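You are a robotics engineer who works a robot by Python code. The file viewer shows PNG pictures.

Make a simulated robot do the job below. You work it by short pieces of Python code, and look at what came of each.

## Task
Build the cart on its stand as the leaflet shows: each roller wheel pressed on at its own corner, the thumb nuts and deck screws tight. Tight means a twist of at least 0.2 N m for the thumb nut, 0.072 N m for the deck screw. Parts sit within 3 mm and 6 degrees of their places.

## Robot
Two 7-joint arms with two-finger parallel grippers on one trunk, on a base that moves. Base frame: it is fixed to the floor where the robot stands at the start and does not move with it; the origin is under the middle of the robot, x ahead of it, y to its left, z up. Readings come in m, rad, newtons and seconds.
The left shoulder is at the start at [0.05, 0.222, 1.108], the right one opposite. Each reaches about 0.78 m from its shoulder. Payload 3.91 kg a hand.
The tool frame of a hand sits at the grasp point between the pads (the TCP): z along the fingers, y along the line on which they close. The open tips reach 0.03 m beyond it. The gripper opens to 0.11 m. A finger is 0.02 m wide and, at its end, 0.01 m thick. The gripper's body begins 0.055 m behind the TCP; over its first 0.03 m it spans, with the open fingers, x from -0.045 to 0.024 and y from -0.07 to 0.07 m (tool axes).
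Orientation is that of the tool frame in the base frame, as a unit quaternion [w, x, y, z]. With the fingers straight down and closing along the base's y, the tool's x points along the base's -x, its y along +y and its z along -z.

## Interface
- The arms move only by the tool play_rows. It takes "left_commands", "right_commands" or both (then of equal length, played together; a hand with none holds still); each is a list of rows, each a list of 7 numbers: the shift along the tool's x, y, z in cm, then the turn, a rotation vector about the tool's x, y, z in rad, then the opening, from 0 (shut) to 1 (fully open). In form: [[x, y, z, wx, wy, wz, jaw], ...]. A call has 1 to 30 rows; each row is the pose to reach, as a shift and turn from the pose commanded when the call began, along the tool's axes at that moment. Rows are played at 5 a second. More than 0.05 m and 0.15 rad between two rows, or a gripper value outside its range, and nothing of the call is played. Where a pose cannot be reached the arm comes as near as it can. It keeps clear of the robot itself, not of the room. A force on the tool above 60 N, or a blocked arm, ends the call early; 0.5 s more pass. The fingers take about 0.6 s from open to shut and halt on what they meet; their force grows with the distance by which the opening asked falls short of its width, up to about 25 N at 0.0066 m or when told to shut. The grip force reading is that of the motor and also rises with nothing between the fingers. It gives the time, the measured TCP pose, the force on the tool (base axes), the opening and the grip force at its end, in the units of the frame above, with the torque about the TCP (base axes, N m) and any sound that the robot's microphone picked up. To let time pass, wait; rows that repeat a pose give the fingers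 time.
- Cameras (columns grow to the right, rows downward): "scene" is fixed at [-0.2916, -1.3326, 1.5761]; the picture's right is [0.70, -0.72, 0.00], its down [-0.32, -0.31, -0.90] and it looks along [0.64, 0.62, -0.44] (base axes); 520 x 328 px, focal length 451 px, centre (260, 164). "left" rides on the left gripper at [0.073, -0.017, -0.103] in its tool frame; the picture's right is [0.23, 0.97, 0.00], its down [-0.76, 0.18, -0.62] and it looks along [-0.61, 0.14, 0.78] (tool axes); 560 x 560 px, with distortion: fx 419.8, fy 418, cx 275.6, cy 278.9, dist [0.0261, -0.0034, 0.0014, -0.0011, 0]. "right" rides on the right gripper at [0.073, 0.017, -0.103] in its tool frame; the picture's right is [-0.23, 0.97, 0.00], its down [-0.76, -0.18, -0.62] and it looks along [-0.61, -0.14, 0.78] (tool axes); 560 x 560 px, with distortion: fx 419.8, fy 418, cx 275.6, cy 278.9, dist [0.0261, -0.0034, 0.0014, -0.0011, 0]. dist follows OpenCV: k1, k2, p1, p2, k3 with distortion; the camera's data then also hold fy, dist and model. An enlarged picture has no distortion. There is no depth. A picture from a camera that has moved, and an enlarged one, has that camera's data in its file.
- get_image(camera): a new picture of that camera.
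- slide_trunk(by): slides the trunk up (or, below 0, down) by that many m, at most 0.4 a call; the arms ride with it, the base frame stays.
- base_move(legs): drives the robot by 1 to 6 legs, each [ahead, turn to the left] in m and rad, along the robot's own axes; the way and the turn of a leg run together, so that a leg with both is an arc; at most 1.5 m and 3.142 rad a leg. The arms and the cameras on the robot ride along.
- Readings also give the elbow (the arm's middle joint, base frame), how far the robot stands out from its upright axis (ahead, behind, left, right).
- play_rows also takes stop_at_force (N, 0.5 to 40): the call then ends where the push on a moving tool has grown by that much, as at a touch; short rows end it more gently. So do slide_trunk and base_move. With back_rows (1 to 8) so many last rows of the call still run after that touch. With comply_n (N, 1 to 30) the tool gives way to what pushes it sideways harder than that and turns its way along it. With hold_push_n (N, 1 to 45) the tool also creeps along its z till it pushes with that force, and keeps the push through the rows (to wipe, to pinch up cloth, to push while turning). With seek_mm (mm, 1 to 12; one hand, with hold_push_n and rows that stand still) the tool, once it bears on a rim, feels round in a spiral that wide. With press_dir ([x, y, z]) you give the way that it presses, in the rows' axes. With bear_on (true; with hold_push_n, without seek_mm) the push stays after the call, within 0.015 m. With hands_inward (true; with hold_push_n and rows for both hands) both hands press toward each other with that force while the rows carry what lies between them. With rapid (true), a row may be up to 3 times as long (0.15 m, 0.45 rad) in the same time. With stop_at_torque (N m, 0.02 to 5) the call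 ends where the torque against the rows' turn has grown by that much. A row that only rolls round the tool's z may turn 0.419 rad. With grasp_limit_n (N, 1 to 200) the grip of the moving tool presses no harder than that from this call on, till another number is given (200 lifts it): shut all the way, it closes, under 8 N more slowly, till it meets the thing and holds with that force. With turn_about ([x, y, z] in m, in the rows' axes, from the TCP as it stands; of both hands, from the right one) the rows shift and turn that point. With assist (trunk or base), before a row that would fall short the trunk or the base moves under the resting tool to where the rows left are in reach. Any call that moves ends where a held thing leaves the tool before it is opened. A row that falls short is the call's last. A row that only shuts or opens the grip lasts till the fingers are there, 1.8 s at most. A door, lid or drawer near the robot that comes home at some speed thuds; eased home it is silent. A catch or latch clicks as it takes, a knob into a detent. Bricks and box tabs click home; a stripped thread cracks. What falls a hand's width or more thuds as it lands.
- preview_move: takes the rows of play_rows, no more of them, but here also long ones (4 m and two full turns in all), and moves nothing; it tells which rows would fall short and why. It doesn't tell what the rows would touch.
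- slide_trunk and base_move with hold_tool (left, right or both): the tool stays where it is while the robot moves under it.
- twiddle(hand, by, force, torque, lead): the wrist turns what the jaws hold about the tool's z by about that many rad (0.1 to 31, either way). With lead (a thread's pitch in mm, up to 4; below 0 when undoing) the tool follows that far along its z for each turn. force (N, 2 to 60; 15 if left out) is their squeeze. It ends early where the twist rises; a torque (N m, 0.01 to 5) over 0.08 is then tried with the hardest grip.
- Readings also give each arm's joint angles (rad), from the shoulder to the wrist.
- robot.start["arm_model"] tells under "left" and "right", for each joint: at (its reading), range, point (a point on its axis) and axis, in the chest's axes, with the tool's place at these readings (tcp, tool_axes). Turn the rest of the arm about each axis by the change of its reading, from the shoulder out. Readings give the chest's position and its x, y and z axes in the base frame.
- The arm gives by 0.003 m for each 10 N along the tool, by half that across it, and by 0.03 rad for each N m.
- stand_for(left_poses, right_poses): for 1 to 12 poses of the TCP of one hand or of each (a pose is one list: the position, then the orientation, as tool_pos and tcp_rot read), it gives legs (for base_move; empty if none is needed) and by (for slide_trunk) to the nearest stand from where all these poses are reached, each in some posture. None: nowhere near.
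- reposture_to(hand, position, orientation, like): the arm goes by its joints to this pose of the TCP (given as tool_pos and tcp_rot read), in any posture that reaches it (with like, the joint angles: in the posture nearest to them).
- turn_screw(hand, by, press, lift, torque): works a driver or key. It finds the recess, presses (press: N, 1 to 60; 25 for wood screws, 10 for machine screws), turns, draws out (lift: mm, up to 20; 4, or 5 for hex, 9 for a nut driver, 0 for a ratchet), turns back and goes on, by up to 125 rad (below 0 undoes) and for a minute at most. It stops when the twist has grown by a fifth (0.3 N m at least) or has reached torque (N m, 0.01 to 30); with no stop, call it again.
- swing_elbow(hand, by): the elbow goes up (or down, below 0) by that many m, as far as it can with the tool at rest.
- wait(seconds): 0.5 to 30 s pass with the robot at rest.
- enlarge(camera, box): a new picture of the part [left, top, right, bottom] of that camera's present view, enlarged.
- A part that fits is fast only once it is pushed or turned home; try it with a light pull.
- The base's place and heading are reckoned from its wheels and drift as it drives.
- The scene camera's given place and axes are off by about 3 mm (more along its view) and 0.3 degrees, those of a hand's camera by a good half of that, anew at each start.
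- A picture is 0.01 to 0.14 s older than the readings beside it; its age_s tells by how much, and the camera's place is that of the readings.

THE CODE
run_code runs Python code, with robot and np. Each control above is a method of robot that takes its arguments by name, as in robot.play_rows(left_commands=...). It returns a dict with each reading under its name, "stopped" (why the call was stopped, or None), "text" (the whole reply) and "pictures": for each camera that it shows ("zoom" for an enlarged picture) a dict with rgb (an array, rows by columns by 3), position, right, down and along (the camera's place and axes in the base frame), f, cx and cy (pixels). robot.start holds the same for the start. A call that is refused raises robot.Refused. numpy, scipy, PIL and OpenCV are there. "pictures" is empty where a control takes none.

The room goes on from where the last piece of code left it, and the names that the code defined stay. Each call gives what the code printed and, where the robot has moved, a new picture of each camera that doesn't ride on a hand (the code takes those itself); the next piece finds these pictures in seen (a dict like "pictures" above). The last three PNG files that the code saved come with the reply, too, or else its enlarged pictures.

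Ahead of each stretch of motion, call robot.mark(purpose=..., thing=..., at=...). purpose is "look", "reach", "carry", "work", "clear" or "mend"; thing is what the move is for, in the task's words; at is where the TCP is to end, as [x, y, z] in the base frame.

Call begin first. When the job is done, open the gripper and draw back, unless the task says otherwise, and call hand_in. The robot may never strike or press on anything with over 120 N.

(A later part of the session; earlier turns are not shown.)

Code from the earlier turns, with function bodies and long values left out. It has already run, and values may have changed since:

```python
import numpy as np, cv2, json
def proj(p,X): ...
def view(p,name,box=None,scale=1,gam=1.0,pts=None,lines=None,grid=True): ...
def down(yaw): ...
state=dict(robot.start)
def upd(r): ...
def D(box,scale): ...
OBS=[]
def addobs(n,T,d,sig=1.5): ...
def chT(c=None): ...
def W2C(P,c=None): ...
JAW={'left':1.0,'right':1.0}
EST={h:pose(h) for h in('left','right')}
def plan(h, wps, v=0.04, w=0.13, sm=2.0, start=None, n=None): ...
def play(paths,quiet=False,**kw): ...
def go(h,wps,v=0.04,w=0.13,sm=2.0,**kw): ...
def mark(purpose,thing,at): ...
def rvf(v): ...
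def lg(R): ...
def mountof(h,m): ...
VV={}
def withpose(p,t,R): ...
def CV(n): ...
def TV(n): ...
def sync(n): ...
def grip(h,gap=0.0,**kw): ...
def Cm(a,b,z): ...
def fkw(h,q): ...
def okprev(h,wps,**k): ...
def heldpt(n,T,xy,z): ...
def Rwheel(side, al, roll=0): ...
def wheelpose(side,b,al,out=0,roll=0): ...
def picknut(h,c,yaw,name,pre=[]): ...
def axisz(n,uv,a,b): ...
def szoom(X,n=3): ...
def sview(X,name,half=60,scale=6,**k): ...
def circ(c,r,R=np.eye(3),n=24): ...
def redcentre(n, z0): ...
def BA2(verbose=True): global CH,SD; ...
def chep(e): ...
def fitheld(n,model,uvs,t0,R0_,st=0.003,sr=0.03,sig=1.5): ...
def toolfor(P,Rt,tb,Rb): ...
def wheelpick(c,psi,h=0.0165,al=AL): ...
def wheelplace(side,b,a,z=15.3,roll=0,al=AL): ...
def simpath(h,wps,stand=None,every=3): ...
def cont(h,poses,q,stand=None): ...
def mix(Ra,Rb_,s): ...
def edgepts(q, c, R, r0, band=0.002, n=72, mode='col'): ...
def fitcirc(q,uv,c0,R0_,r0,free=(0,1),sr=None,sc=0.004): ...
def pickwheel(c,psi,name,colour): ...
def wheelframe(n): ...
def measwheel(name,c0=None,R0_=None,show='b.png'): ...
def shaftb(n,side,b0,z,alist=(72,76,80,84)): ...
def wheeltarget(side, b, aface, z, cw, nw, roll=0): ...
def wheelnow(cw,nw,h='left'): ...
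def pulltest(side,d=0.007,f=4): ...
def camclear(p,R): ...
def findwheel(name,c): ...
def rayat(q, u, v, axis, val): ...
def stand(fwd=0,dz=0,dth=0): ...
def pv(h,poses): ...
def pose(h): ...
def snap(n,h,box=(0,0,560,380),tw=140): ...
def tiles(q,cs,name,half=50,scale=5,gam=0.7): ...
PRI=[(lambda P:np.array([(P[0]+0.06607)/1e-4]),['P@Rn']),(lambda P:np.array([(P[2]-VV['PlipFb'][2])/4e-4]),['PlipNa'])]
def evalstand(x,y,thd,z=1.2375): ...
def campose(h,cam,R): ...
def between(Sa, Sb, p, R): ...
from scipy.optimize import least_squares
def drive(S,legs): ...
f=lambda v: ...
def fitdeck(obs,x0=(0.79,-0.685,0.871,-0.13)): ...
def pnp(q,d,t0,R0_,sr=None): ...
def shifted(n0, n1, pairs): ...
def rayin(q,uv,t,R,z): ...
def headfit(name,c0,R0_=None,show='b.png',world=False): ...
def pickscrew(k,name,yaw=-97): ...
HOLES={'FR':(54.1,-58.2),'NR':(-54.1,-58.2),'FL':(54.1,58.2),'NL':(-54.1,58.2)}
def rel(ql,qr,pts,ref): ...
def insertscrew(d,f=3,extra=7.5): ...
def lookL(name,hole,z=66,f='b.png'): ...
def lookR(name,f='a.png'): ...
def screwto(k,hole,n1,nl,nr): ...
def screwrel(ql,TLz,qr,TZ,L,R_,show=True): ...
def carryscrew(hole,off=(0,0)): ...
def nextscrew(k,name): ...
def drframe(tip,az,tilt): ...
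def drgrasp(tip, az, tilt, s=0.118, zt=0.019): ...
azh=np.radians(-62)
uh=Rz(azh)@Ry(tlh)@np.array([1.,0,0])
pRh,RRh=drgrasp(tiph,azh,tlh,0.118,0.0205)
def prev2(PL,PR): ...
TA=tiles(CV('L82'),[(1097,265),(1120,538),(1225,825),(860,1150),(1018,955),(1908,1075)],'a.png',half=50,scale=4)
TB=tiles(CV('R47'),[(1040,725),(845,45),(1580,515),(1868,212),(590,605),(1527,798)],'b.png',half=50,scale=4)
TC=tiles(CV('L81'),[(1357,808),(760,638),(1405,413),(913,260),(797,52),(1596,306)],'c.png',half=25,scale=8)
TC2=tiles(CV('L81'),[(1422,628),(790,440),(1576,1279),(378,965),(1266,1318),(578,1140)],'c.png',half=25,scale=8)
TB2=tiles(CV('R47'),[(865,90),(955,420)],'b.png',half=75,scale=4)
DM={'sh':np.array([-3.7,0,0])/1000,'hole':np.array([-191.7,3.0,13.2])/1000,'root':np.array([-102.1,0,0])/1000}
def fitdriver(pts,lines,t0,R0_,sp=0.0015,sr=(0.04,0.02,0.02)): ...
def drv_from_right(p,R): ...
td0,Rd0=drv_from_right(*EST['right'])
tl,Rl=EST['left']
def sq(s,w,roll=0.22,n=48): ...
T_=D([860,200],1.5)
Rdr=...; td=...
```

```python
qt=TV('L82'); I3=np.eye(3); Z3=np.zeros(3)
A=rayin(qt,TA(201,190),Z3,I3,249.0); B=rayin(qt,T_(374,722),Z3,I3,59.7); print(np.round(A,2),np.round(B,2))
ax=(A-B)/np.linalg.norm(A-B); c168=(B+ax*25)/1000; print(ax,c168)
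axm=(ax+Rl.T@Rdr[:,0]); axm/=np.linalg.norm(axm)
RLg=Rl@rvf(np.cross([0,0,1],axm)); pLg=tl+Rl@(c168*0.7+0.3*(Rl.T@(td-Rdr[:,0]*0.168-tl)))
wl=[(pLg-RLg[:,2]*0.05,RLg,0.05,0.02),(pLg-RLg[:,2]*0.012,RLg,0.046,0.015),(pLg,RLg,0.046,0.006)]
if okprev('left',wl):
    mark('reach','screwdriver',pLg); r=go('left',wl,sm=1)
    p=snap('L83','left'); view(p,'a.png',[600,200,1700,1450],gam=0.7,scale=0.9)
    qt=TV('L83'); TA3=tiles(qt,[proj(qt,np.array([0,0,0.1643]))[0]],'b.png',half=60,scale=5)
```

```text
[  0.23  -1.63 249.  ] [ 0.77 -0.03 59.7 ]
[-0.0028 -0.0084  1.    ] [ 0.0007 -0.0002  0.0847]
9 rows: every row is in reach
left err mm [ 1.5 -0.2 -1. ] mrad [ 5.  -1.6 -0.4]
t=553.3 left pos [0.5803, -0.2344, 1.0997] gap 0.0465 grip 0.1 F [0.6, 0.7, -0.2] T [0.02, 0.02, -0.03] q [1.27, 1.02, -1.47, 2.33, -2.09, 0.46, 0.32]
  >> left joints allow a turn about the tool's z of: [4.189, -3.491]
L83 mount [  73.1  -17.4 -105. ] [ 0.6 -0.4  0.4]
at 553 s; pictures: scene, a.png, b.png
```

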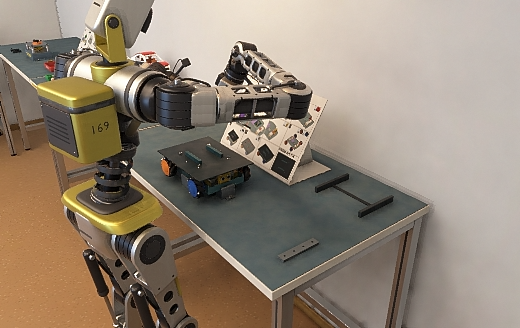

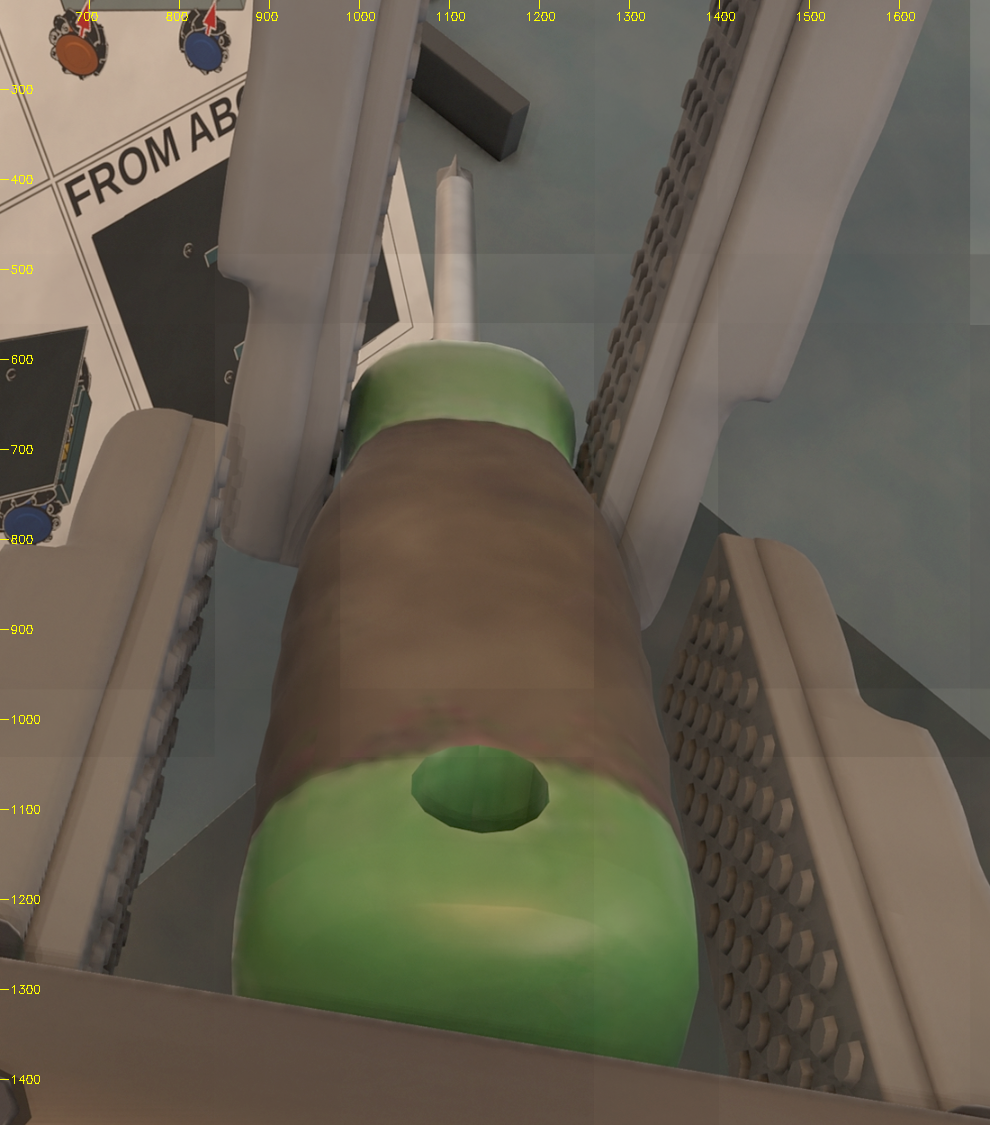

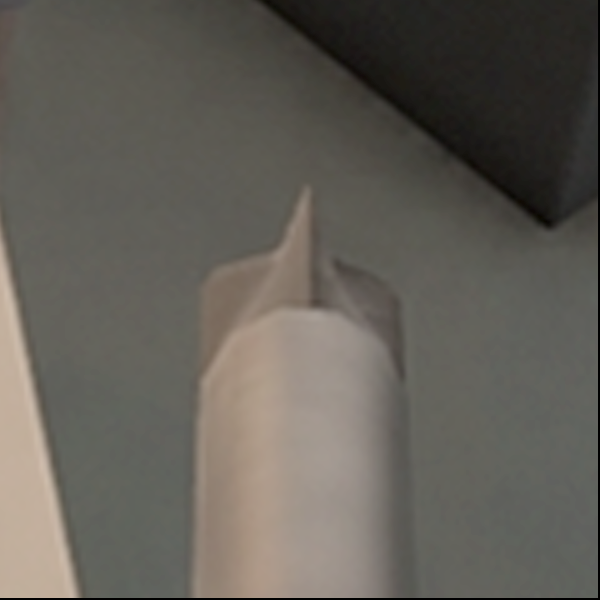

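```python
T9=D([600,200],0.9)
print('shoulder',np.round(rayin(qt,TA3(302,285),Z3,I3,164.3),2))
print('hole',np.round(rayin(qt,T9(480,789),Z3,I3,-23.7),2),' before',np.round(rayin(TV('L82'),TA(598,196),Z3,I3,61.0),2))
Rdt=np.array([[0,0,1.],[0,-1,0],[1,0,0]]).T  # driver frame in the left tool frame
def ring(s,w,roll=0.0): return np.array([0,0,0.168])+sq(s,w,roll)@Rdt.T
view(qt,'a.png',[800,300,1450,1450],gam=0.7,scale=1.0,lines=[ring(0.193,0.016),ring(0.15,0.016),ring(0.111,0.013),ring(0.0037,0.003)])
```

```text
shoulder [  0.47  -0.23 164.3 ]
hole [ 13.06  -1.76 -23.7 ]  before [15.01 -2.39 61.  ]
at 553 s; pictures: a.png
```

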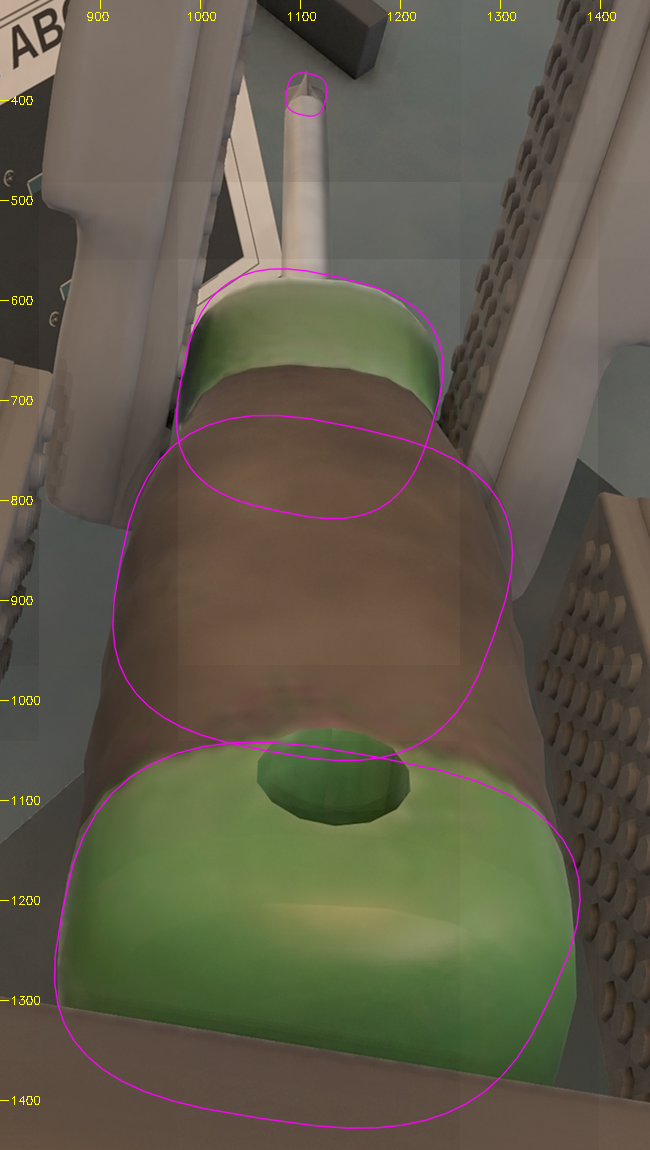

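```python
r=grip('left',0,grasp_limit_n=200); print(state['right_ft_force'])
if 0.028<state['left_finger_gap']<0.036:
    HO={'L':EST['left'],'R':EST['right']}
    mark('clear','screwdriver',EST['right'][0]); r=grip('right',0.05); print(state['left_ft_force'],state['left_finger_gap'])
    p=snap('L84','left'); view(p,'a.png',[600,200,1700,1450],gam=0.7,scale=0.9)
    qt=TV('L84'); TA4=tiles(qt,[proj(qt,np.array([0,0,0.1643]))[0]],'b.png',half=60,scale=5)
```

```text
left err mm [ 1.3 -0.3 -1. ] mrad [ 4.7 -0.8 -4.2]
t=553.9 left pos [0.5801, -0.2345, 1.0997] gap 0.0331 grip 25.0 F [-0.3, 0.4, -1.3] T [-0.02, 0.01, -0.02] q [1.27, 1.02, -1.47, 2.33, -2.09, 0.46, 0.32]
  >> left joints allow a turn about the tool's z of: [4.189, -3.491]
[-0.9, 0.1, -1.6]
right err mm [ 0.4 -0.7  0.8] mrad [-2.2  2.9  0.8]
t=554.6 right pos [0.6034, -0.2823, 1.0959] gap 0.0503 grip 0.0 F [0.1, 0.3, 0.0] T [-0.05, 0.03, 0.01] q [1.45, 0.5, -1.31, 1.76, -1.35, 1.46, 2.43]
  >> right joints allow a turn about the tool's z of: [0.524, -5.411]
[-0.3, -0.4, 0.6] 0.0331
L84 mount [  73.2  -16.7 -104. ] [-0.8  0.2  0.8]
at 555 s; pictures: scene, a.png, b.png
```

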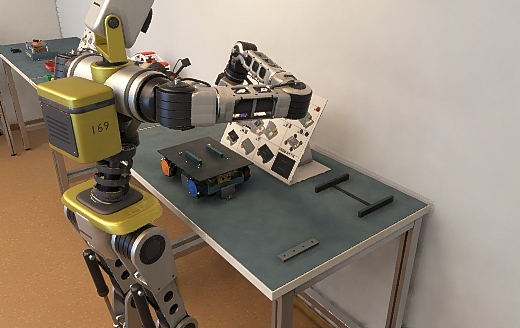

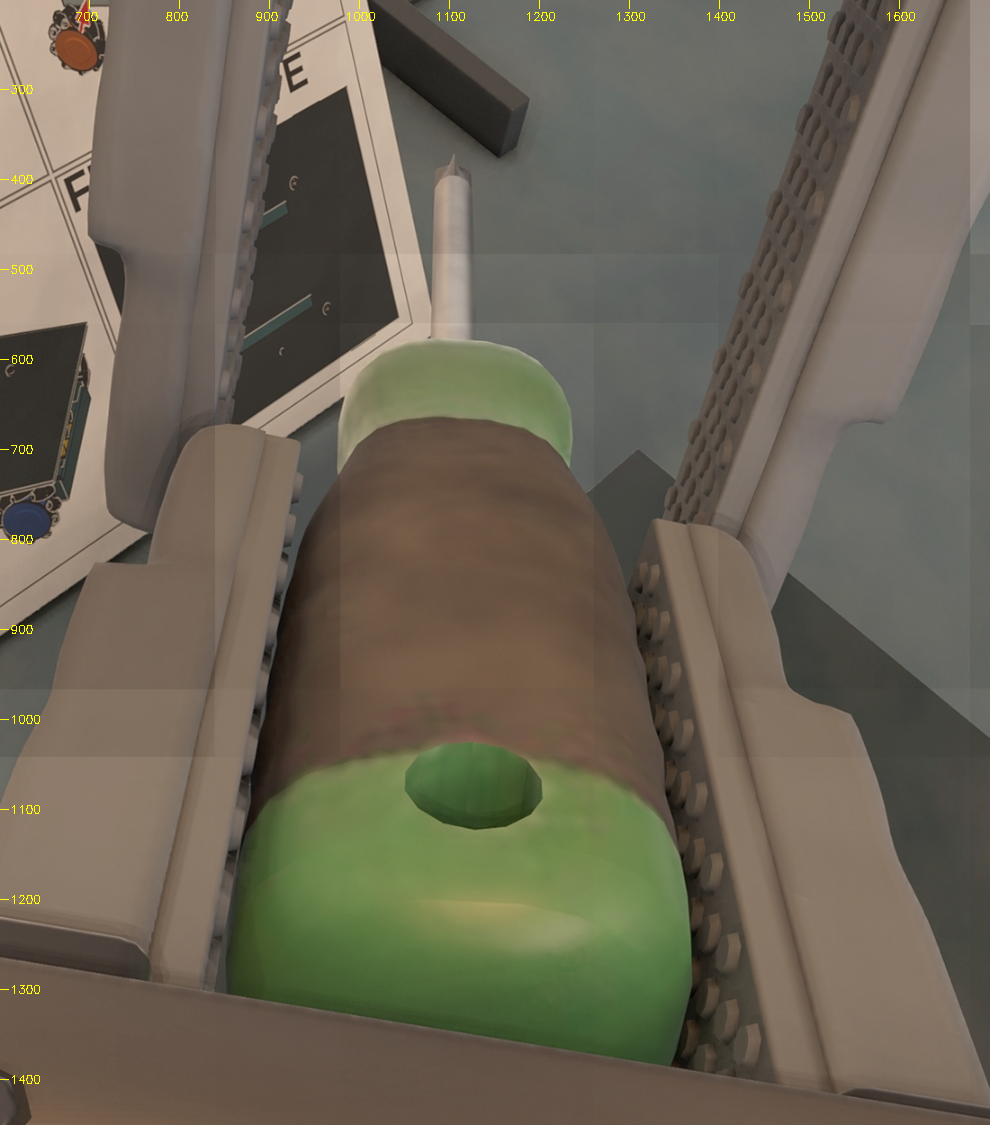

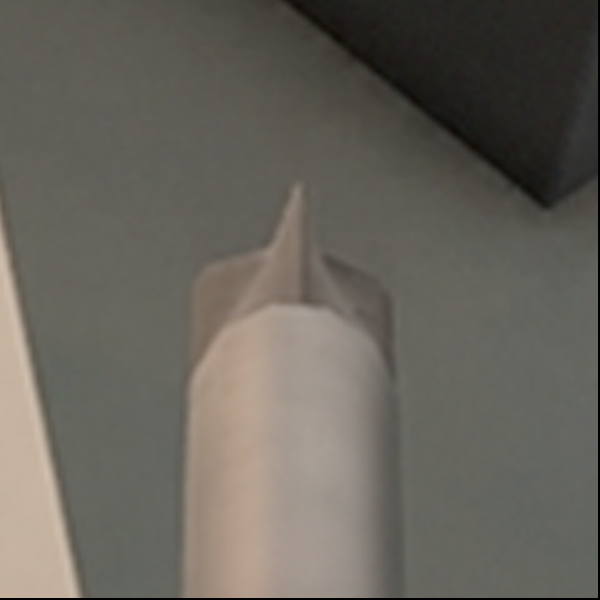

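```python
TIP=np.r_[rayin(qt,TA4(292,281),Z3,I3,164.3)[:2],168]/1000; print(TIP)
pV=campose('right',Cm(135,-335,295),RRh); print(pV,np.round(W2C(pV)*1000))
tmr,Rmr=mountof('right',VV['Mright']); qq=withpose(CV('R47'),pV+RRh@tmr,RRh@Rmr); print([np.round(proj(qq,Cm(a,b,68))[0]).tolist() for a,b in HOLES.values()])
def head(k): return Cm(*(VV['P@k'+k]*1000)) if 'P@k'+k in VV else Cm(*HOLES[k],68.6)
def overscrew(k,h,yaw): R=down(yaw); return head(k)+[0,0,h]-R@TIP,R
yawL=azh+np.pi
p0,R0=EST['right']; wr=[(p0-R0[:,2]*0.035,R0,None,0.02),(p0-R0[:,2]*0.04+uh*0.05,R0,0.07),(pV,RRh,0.09)]
pa,Ra=overscrew('FL',0.022,yawL); pb,Rb=overscrew('FL',0.007,yawL)
wl=[(pa,Ra),(pb,Rb,None,0.008)]
PR=plan('right',wr); PL=[(EST['left'][0],EST['left'][1],JAW['left'])]*5+plan('left',wl)
print([tuple(np.round(W2C(p+R@TIP)*1000).astype(int).tolist()) for p,R,_ in PL][5:]); simpath('left',wl,every=4)
ok=prev2(PL,PR)
```

```text
[ 0.0005 -0.0006  0.168 ]
[ 0.583  -0.5224  1.1097] [  87. -237.  231.]
[[835.0, 797.0], [1283.0, 876.0], [719.0, 1062.0], [1092.0, 1103.0]]
[(131, -74, 148), (128, -67, 137), (122, -56, 124), (114, -43, 113), (106, -29, 103), (97, -14, 96), (87, 3, 91), (77, 20, 88), (66, 38, 88), (57, 52, 88), (54, 58, 83), (54, 58, 78), (54, 58, 76)]
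0 0.0 [ 1.24  1.01 -1.41  2.36 -2.09  0.53  0.34] elbow z 1.18
4 0.0 [ 1.55  0.79 -1.41  2.22 -1.68  1.08  0.3 ] elbow z 1.23
8 0.0 [ 1.87  0.49 -1.62  1.91 -1.32  1.45  0.25] elbow z 1.32
12 0.0 [ 1.97  0.4  -1.77  1.83 -1.22  1.45  0.22] elbow z 1.34
18 every row is in reach
at 555 s; pictures: scene
```

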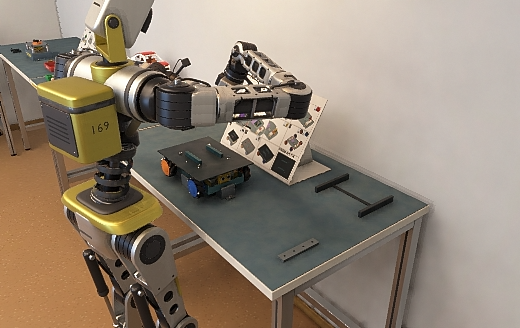

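```python
wr[-1]=(pV,RRh,0.11); PR=plan('right',wr)
mark('carry','screwdriver',pb); r=play({'left':PL,'right':PR})
def zoomat(name,h,X,f,half=150,scale=4):
    cam=withpose(CV('L84' if h=='left' else 'R47'),*(lambda t,R,m:(t+R@m[0],R@m[1]))(*pose(h),mountof(h,VV['M'+h])))
    u,v=proj(cam,X)[0]/4; l=int(np.clip(u-47,0,466)); t=int(np.clip(v-47,0,466)); snap(name,h,box=(l,t,l+94,t+94),tw=94); q=CV(name)
    return q,tiles(q,[proj(q,X)[0]],f,half=half,scale=scale)
p=snap('R48','right'); view(p,'c.png',gam=0.7,scale=0.5)
ql,TLz=zoomat('L85','left',head('FL')+[0,0,0.004],'a.png',100,5); qr,TZ=zoomat('R48z','right',head('FL')+[0,0,0.004],'b.png',100,5)
```

```text
left err mm [ 0.4 -0.3  1.3] mrad [1.  1.7 0.8]
right err mm [1.4 1.4 2.9] mrad [-1.6  3.5  1.3]
t=558.7 left pos [0.591, -0.2252, 1.1236] gap 0.0331 grip 25.9 F [-0.2, -0.2, -0.7] T [0.04, 0.04, -0.03] q [1.81, 0.41, -1.59, 1.81, -1.34, 1.59, 0.23]
t=558.7 right pos [0.5847, -0.5202, 1.1126] gap 0.1083 grip 0.0 F [0.4, 0.6, -0.1] T [0.0, -0.01, -0.01] q [1.38, 1.23, -1.18, 1.96, -1.14, 1.64, 1.95]
  >> left joints allow a turn about the tool's z of: [3.142, -3.316] | right joints allow a turn about the tool's z of: [1.047, -5.061]
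R48 mount [  71.7   17.8 -103.4] [2.2 1.  0.1]
L85 mount [  73.1  -18.6 -102.8] [ 2.3  0.2 -2.3]
R48z mount [  71.7   17.8 -103.4] [2.2 1.  0.1]
at 559 s; pictures: scene, c.png, a.png, b.png
```

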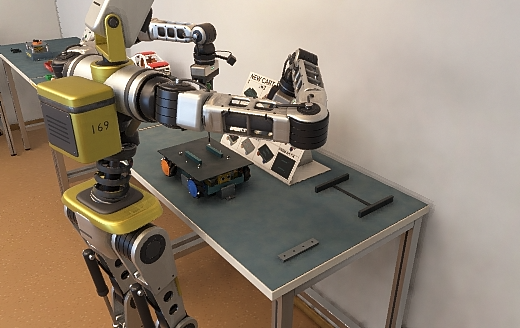

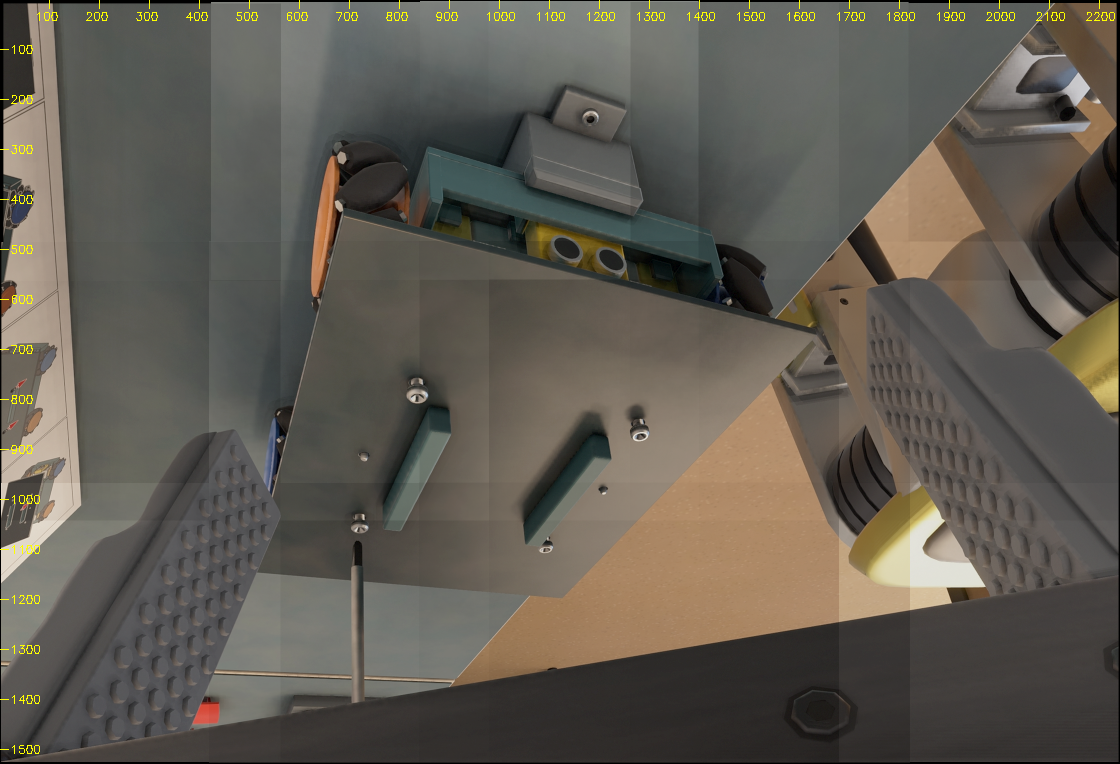

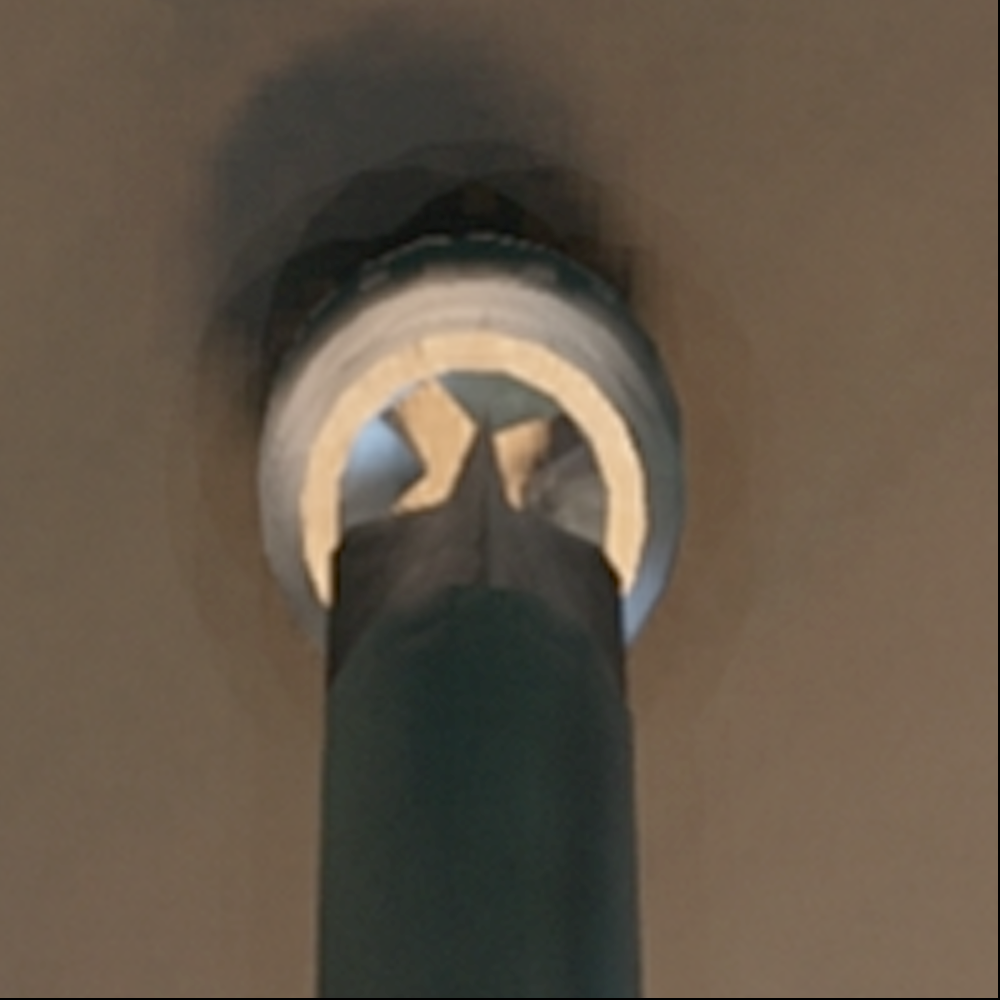

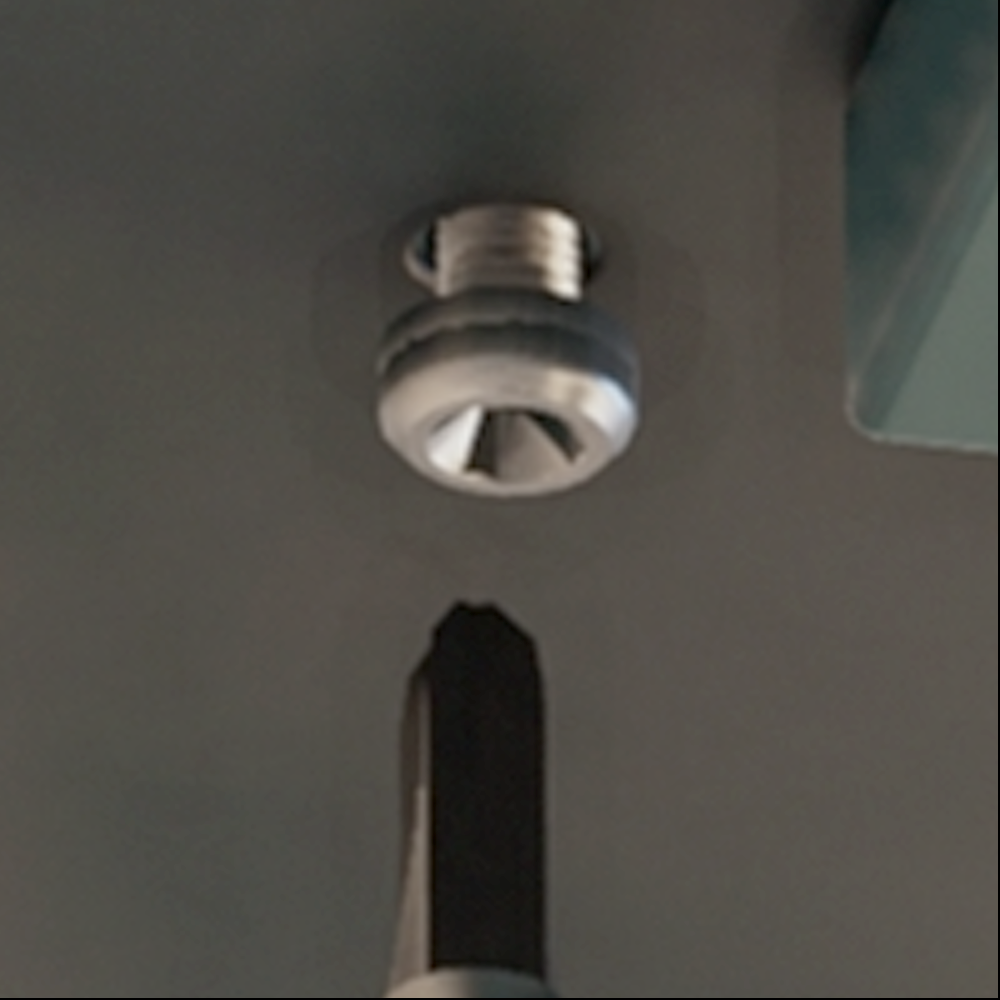

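```python
d=rel(ql,qr,{'head':(TLz(474,509),TZ(507,441)),'sh':(TLz(476,563),TZ(474,690))},'head')
t,R=pose('left'); print(np.round(chT()[1].T@R[:,2],4))
```

```text
head [53.84 58.81 69.59] rel [0. 0. 0.] [0.04 0.04]
sh [55.3  57.48 80.7 ] rel [ 1.45 -1.33 11.1 ] [0.04 0.04]
[-0.0018  0.0008 -1.    ]
at 559 s; pictures: none, as the robot has not moved
```

```python
def centre(dsh,h=5.0):
    p0,R0=EST['left']; dp=-chT()[1]@np.array([dsh[0],dsh[1],dsh[2]-3.7-h])/1000
    return go('left',[(p0+dp,R0,None,0.003)],sm=1,quiet=True)
def drive_screw(by=60,torque=0.12,press=10):
    mark('work','deck screw',EST['left'][0]-[0,0,0.012])
    r=upd(robot.turn_screw(hand='left',by=by,press=press,torque=torque)); EST['left']=pose('left'); print(r['text']); return r
centre(d['sh'])
r=drive_screw()
qr,TZ=zoomat('R49z','right',head('FL')+[0,0,0.0],'b.png',100,5); p=snap('L86','left'); view(p,'a.png',[600,0,1700,1450],gam=0.7,scale=0.7)
```

```text
Traceback (most recent call last):
  File "code208", line 8, in <module>
    r=drive_screw()
  File "code208", line 6, in drive_screw
    r=upd(robot.turn_screw(hand='left',by=by,press=press,torque=torque)); EST['left']=pose('left'); print(r['text']); return r
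          ~~~~~~~~~~~~~~~~^^^^^^^^^^^^^^^^^^^^^^^^^^^^^^^^^^^^^^^^^^^^^
Refused: null is not a number from 0 to 20
at 560 s; pictures: scene
```

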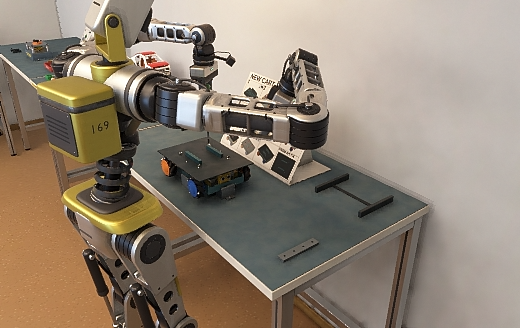

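```python
def drive_screw(by=60,torque=0.12,press=10):
    mark('work','deck screw',EST['left'][0]-[0,0,0.012])
    r=upd(robot.turn_screw(hand='left',by=by,press=press,lift=4,torque=torque)); EST['left']=pose('left'); print(r['text']); return r
qr,TZ=zoomat('R48y','right',head('FL')+[0,0,0.004],'c.png',100,5)
r=drive_screw()
qr,TZ=zoomat('R49z','right',head('FL')+[0,0,0.0],'b.png',100,5); p=snap('L86','left'); view(p,'a.png',[600,0,1700,1450],gam=0.7,scale=0.7)
```

```text
R48y mount [  71.8   17.9 -103.4] [2.2 0.9 0.3]
time: 615.7
left_tool_pos: [0.5894, -0.2241, 1.1152]
left_tcp_rot: [0.003, 0.187, 0.982, 0.002]
left_ft_force: [0.6, 0.2, -0.6]
left_torque: [0.03, -0.01, 0.01]
left_finger_gap: 0.0331
left_finger_force: 25.2
left_joint angles: [1.616, 0.403, -1.393, 1.831, -1.487, 1.751, -2.159]
left_elbow: [0.5125, 0.0485, 1.2533]
right_tool_pos: [0.5847, -0.5202, 1.1128]
right_tcp_rot: [-0.111, 0.834, -0.508, -0.185]
right_ft_force: [-0.2, -0.2, 0.0]
right_torque: [-0.03, 0.0, -0.01]
right_finger_gap: 0.1083
right_finger_force: 0.0
right_joint angles: [1.384, 1.229, -1.183, 1.957, -1.134, 1.641, 1.951]
right_elbow: [0.41, -0.7797, 1.2214]
trunk travel left (down, up): [-0.48, 0.002]
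robot x, y, heading: [0.2028, -0.2942, 0.079]
stands out: [0.445, 0.293, 0.379, 0.563]
chest position: [0.2057, -0.2972, 1.2364]
chest axes: [[0.9969, 0.0792, 0.0], [-0.0792, 0.9969, 0.0], [0.0, 0.0, 1.0]]
turned: 12.182
R49z mount [  72.    17.7 -103.3] [0.8 1.8 1. ]
L86 mount [  71.1  -15.1 -105.3] [-0.   0.9 -0.8]
at 616 s; pictures: scene, c.png, b.png, a.png
```

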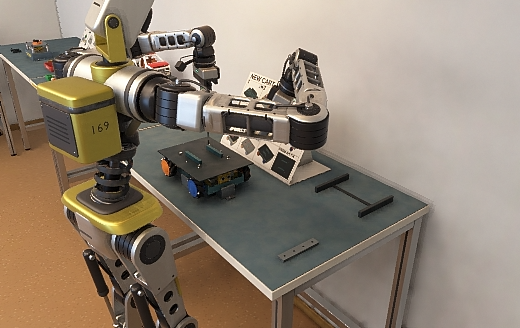

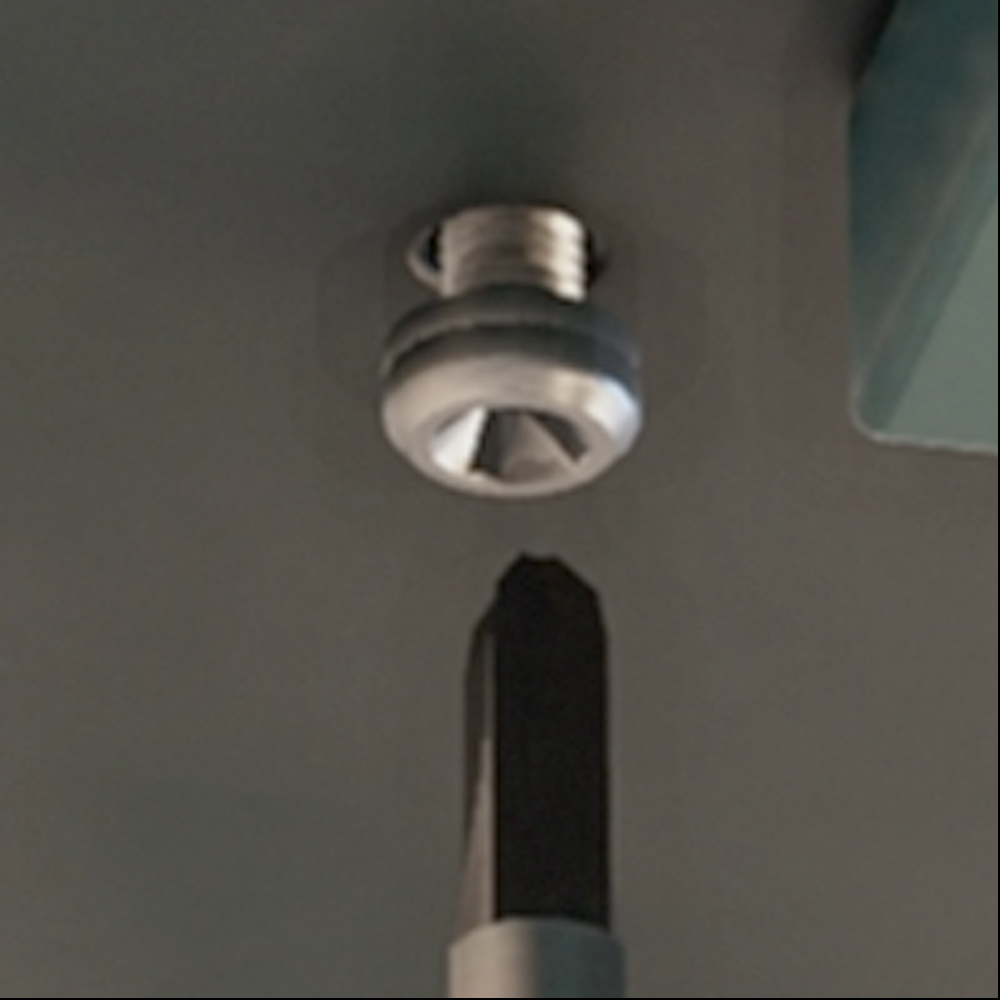

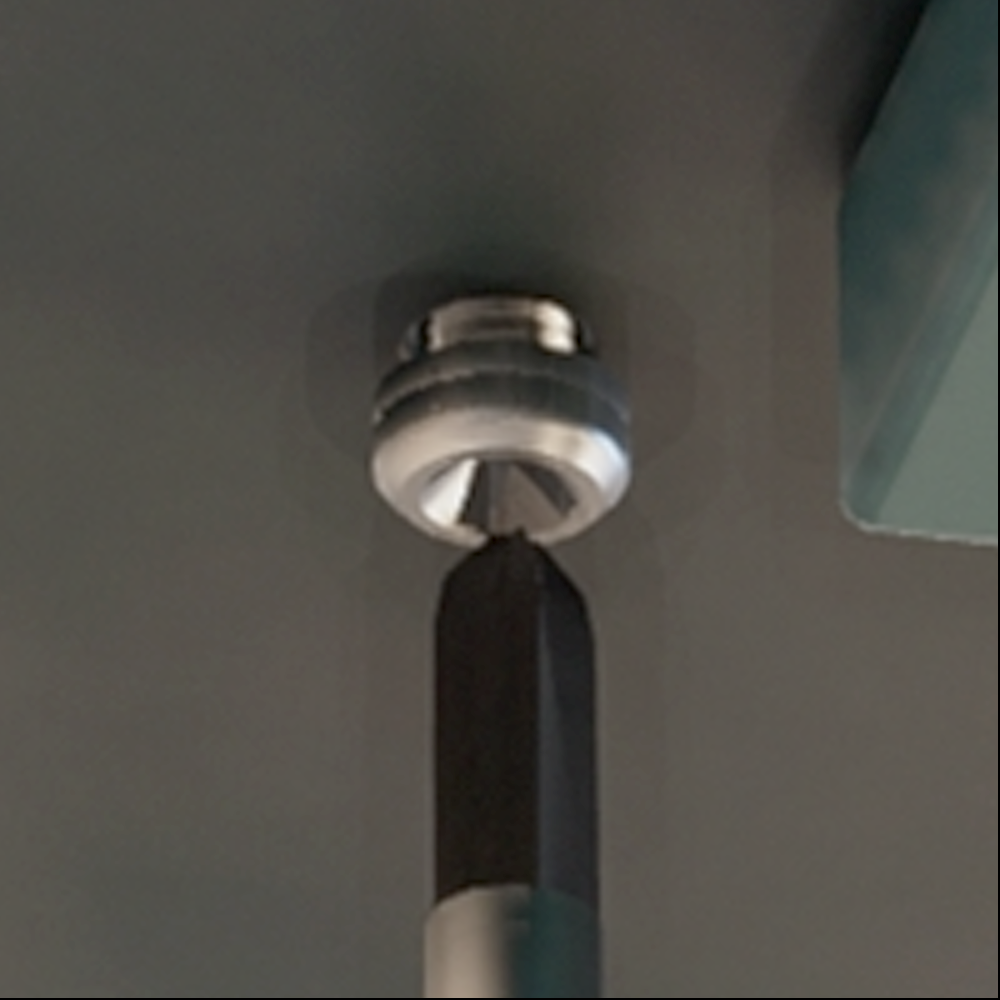

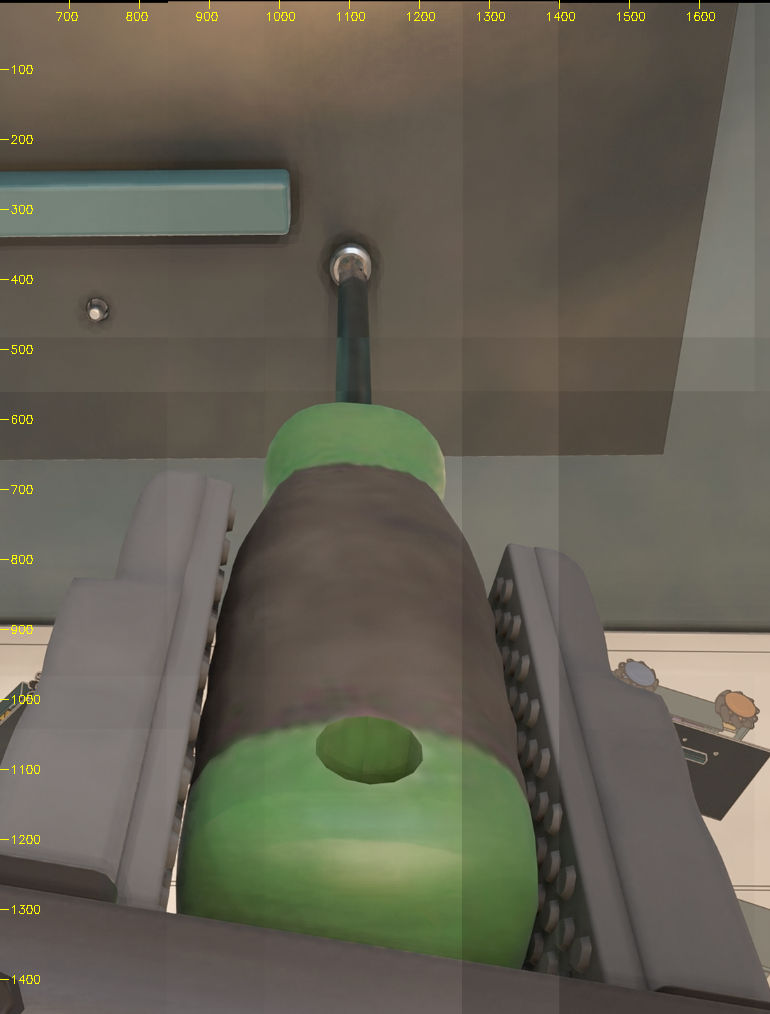

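```python
def drive_screw(by=60,torque=0.12,press=10):
    mark('work','deck screw',EST['left'][0]-[0,0,0.008])
    r=upd(robot.turn_screw(hand='left',by=by,press=press,lift=4,torque=torque)); EST['left']=pose('left')
    t=r['text']; print('t',state['time'],'|',t[:t.find('time:')].strip(),'|',t[t.find('chest axes'):].split('\n',1)[-1],'| stopped',r['stopped'],'| pos',np.round(W2C(EST['left'][0])*1000,1),'lean',np.round(np.degrees(np.arccos(-EST['left'][1][2,2])),1),'J7',state['left_joint angles'][6]); return r
r=drive_screw()
qr,TZ=zoomat('R50z','right',head('FL')+[0,0,-0.002],'b.png',100,5)
```

```text
t 667.2 |  | turned: 15.935 | stopped None | pos [ 52.8  57.8 235.4] lean 0.6 J7 -1.824
R50z mount [  72.    17.7 -103.3] [0.8 1.7 1.1]
at 667 s; pictures: scene, b.png
```

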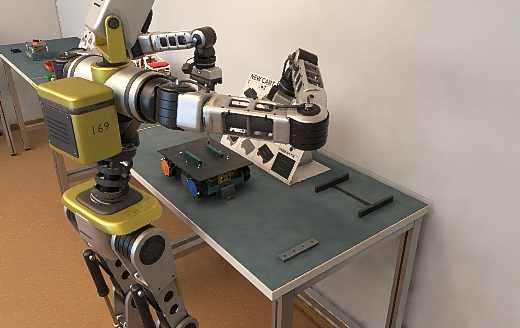

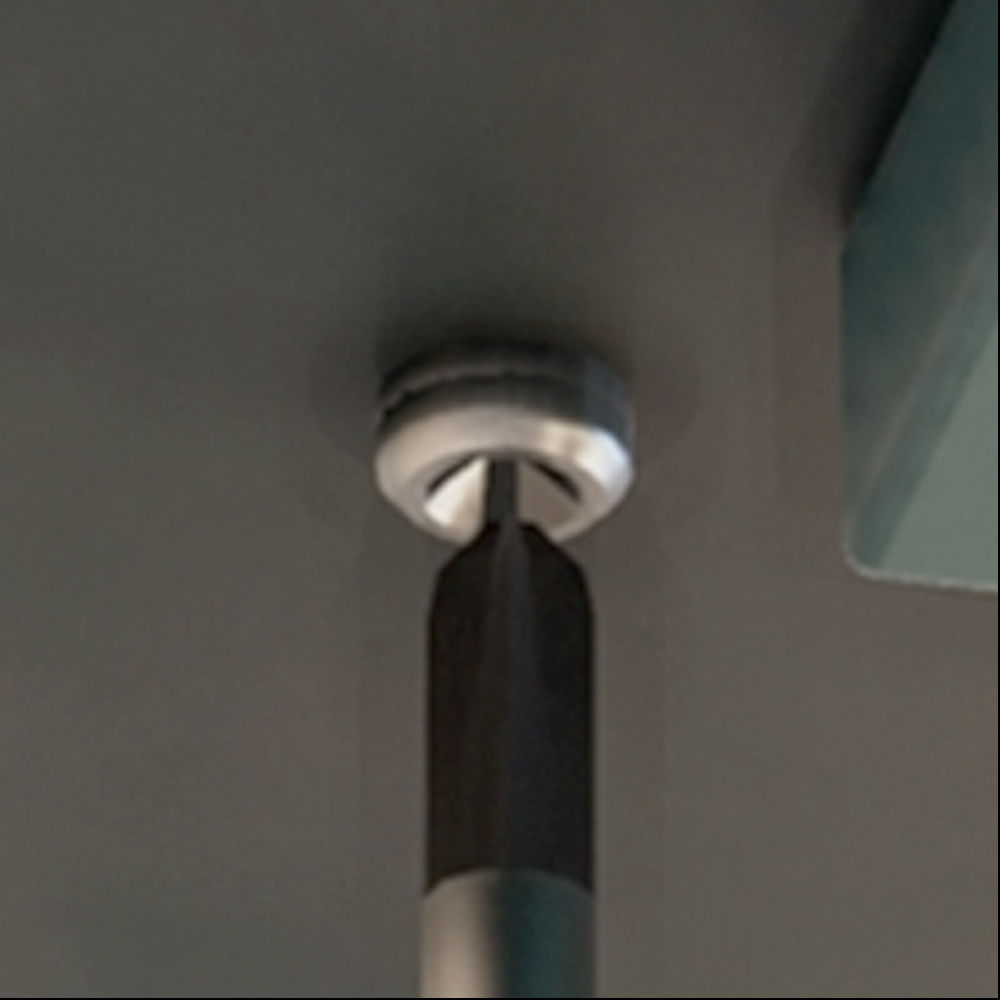

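```python
r=drive_screw()
qr,TZ=zoomat('R51z','right',head('FL')+[0,0,-0.002],'b.png',100,5)
```

```text
t 683.7 |  | turned: 4.102
stopped: the twist has grown | stopped the twist has grown | pos [ 54.   58.2 228.9] lean 0.6 J7 0.497
R51z mount [  71.8   17.8 -103.4] [2.2 0.9 0.4]
at 684 s; pictures: scene, b.png
```

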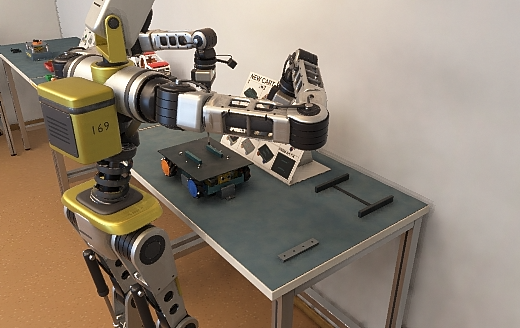

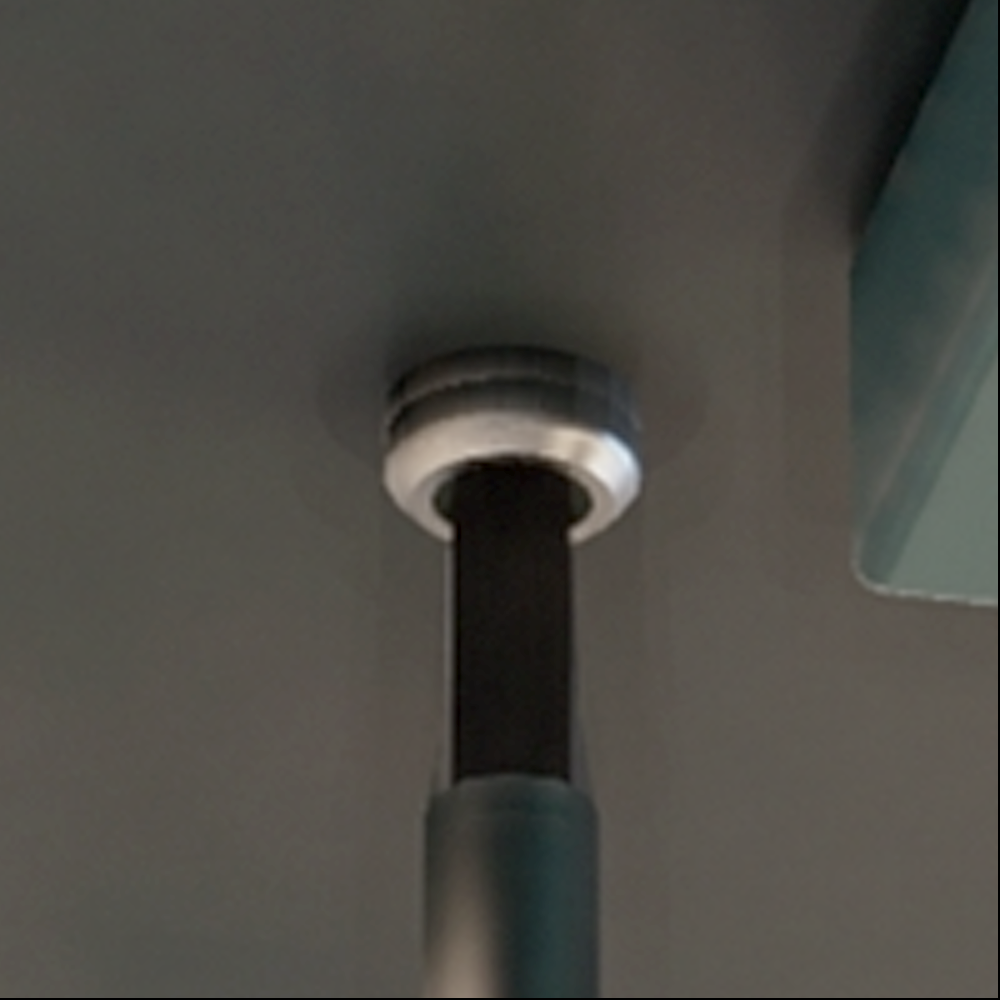

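```python
print(r['text'])
print([k for k in r.keys()])
```

```text
time: 683.7
left_tool_pos: [0.5912, -0.2245, 1.1074]
left_tcp_rot: [-0.002, 0.911, -0.413, -0.005]
left_ft_force: [0.9, 0.4, 0.0]
left_torque: [-0.01, -0.04, 0.0]
left_finger_gap: 0.033
left_finger_force: 24.4
left_joint angles: [1.653, 0.401, -1.457, 1.815, -1.456, 1.702, 0.497]
left_elbow: [0.51, 0.0478, 1.2613]
right_tool_pos: [0.5846, -0.5201, 1.1124]
right_tcp_rot: [-0.111, 0.834, -0.508, -0.186]
right_ft_force: [-1.0, 0.0, 0.2]
right_torque: [0.01, 0.01, 0.01]
right_finger_gap: 0.1083
right_finger_force: 0.0
right_joint angles: [1.384, 1.229, -1.183, 1.957, -1.134, 1.642, 1.953]
right_elbow: [0.4115, -0.7813, 1.2208]
trunk travel left (down, up): [-0.477, 0.005]
robot x, y, heading: [0.2028, -0.2942, 0.079]
stands out: [0.475, 0.293, 0.376, 0.563]
chest position: [0.2056, -0.2974, 1.2354]
chest axes: [[0.9969, 0.0792, 0.0001], [-0.0792, 0.9969, 0.0], [-0.0001, 0.0, 1.0]]
turned: 4.102
stopped: the twist has grown
['stopped', 'text', 'time', 'left_tool_pos', 'left_tcp_rot', 'left_ft_force', 'left_torque', 'left_finger_gap', 'left_finger_force', 'left_joint angles', 'left_elbow', 'right_tool_pos', 'right_tcp_rot', 'right_ft_force', 'right_torque', 'right_finger_gap', 'right_finger_force', 'right_joint angles', 'right_elbow', 'trunk travel left (down, up)', 'robot x, y, heading', 'stands out', 'chest position', 'chest axes', 'turned', 'pictures']
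at 684 s; pictures: none, as the robot has not moved
```

```python
def checktight(T=0.10,n=16,step=0.015):
    R0=pose('left')[1]; rows=[[0,0,0,0,0,0,0]]*3+[[0,0,0,0,0,step*(i+1),0] for i in range(n)]
    mark('work','deck screw',EST['left'][0])
    r=upd(robot.play_rows(left_commands=rows,hold_push_n=10,stop_at_torque=T)); EST['left']=pose('left')
    print(r['stopped'],'| turned',np.round(lg(R0.T@pose('left')[1]),3),'F',state['left_ft_force'],'T',state['left_torque'],r['text'][r['text'].find('chest axes'):].split('\n',1)[-1]); return r
r=checktight()
qr,TZ=zoomat('R52z','right',head('FL')+[0,0,-0.002],'b.png',100,5)
```

```text
stopped in row 16 (left hand): the torque grew by the amount asked; the commanded pose is now the measured one | turned [-0.01   0.005  0.171] F [-0.6, -0.3, -0.7] T [-0.07, 0.02, 0.07] stopped in row 16 (left hand): the torque grew by the amount asked; the commanded pose is now the measured one
R52z mount [  71.7   17.9 -103.5] [2.2 0.8 0.3]
at 689 s; pictures: scene, b.png
```

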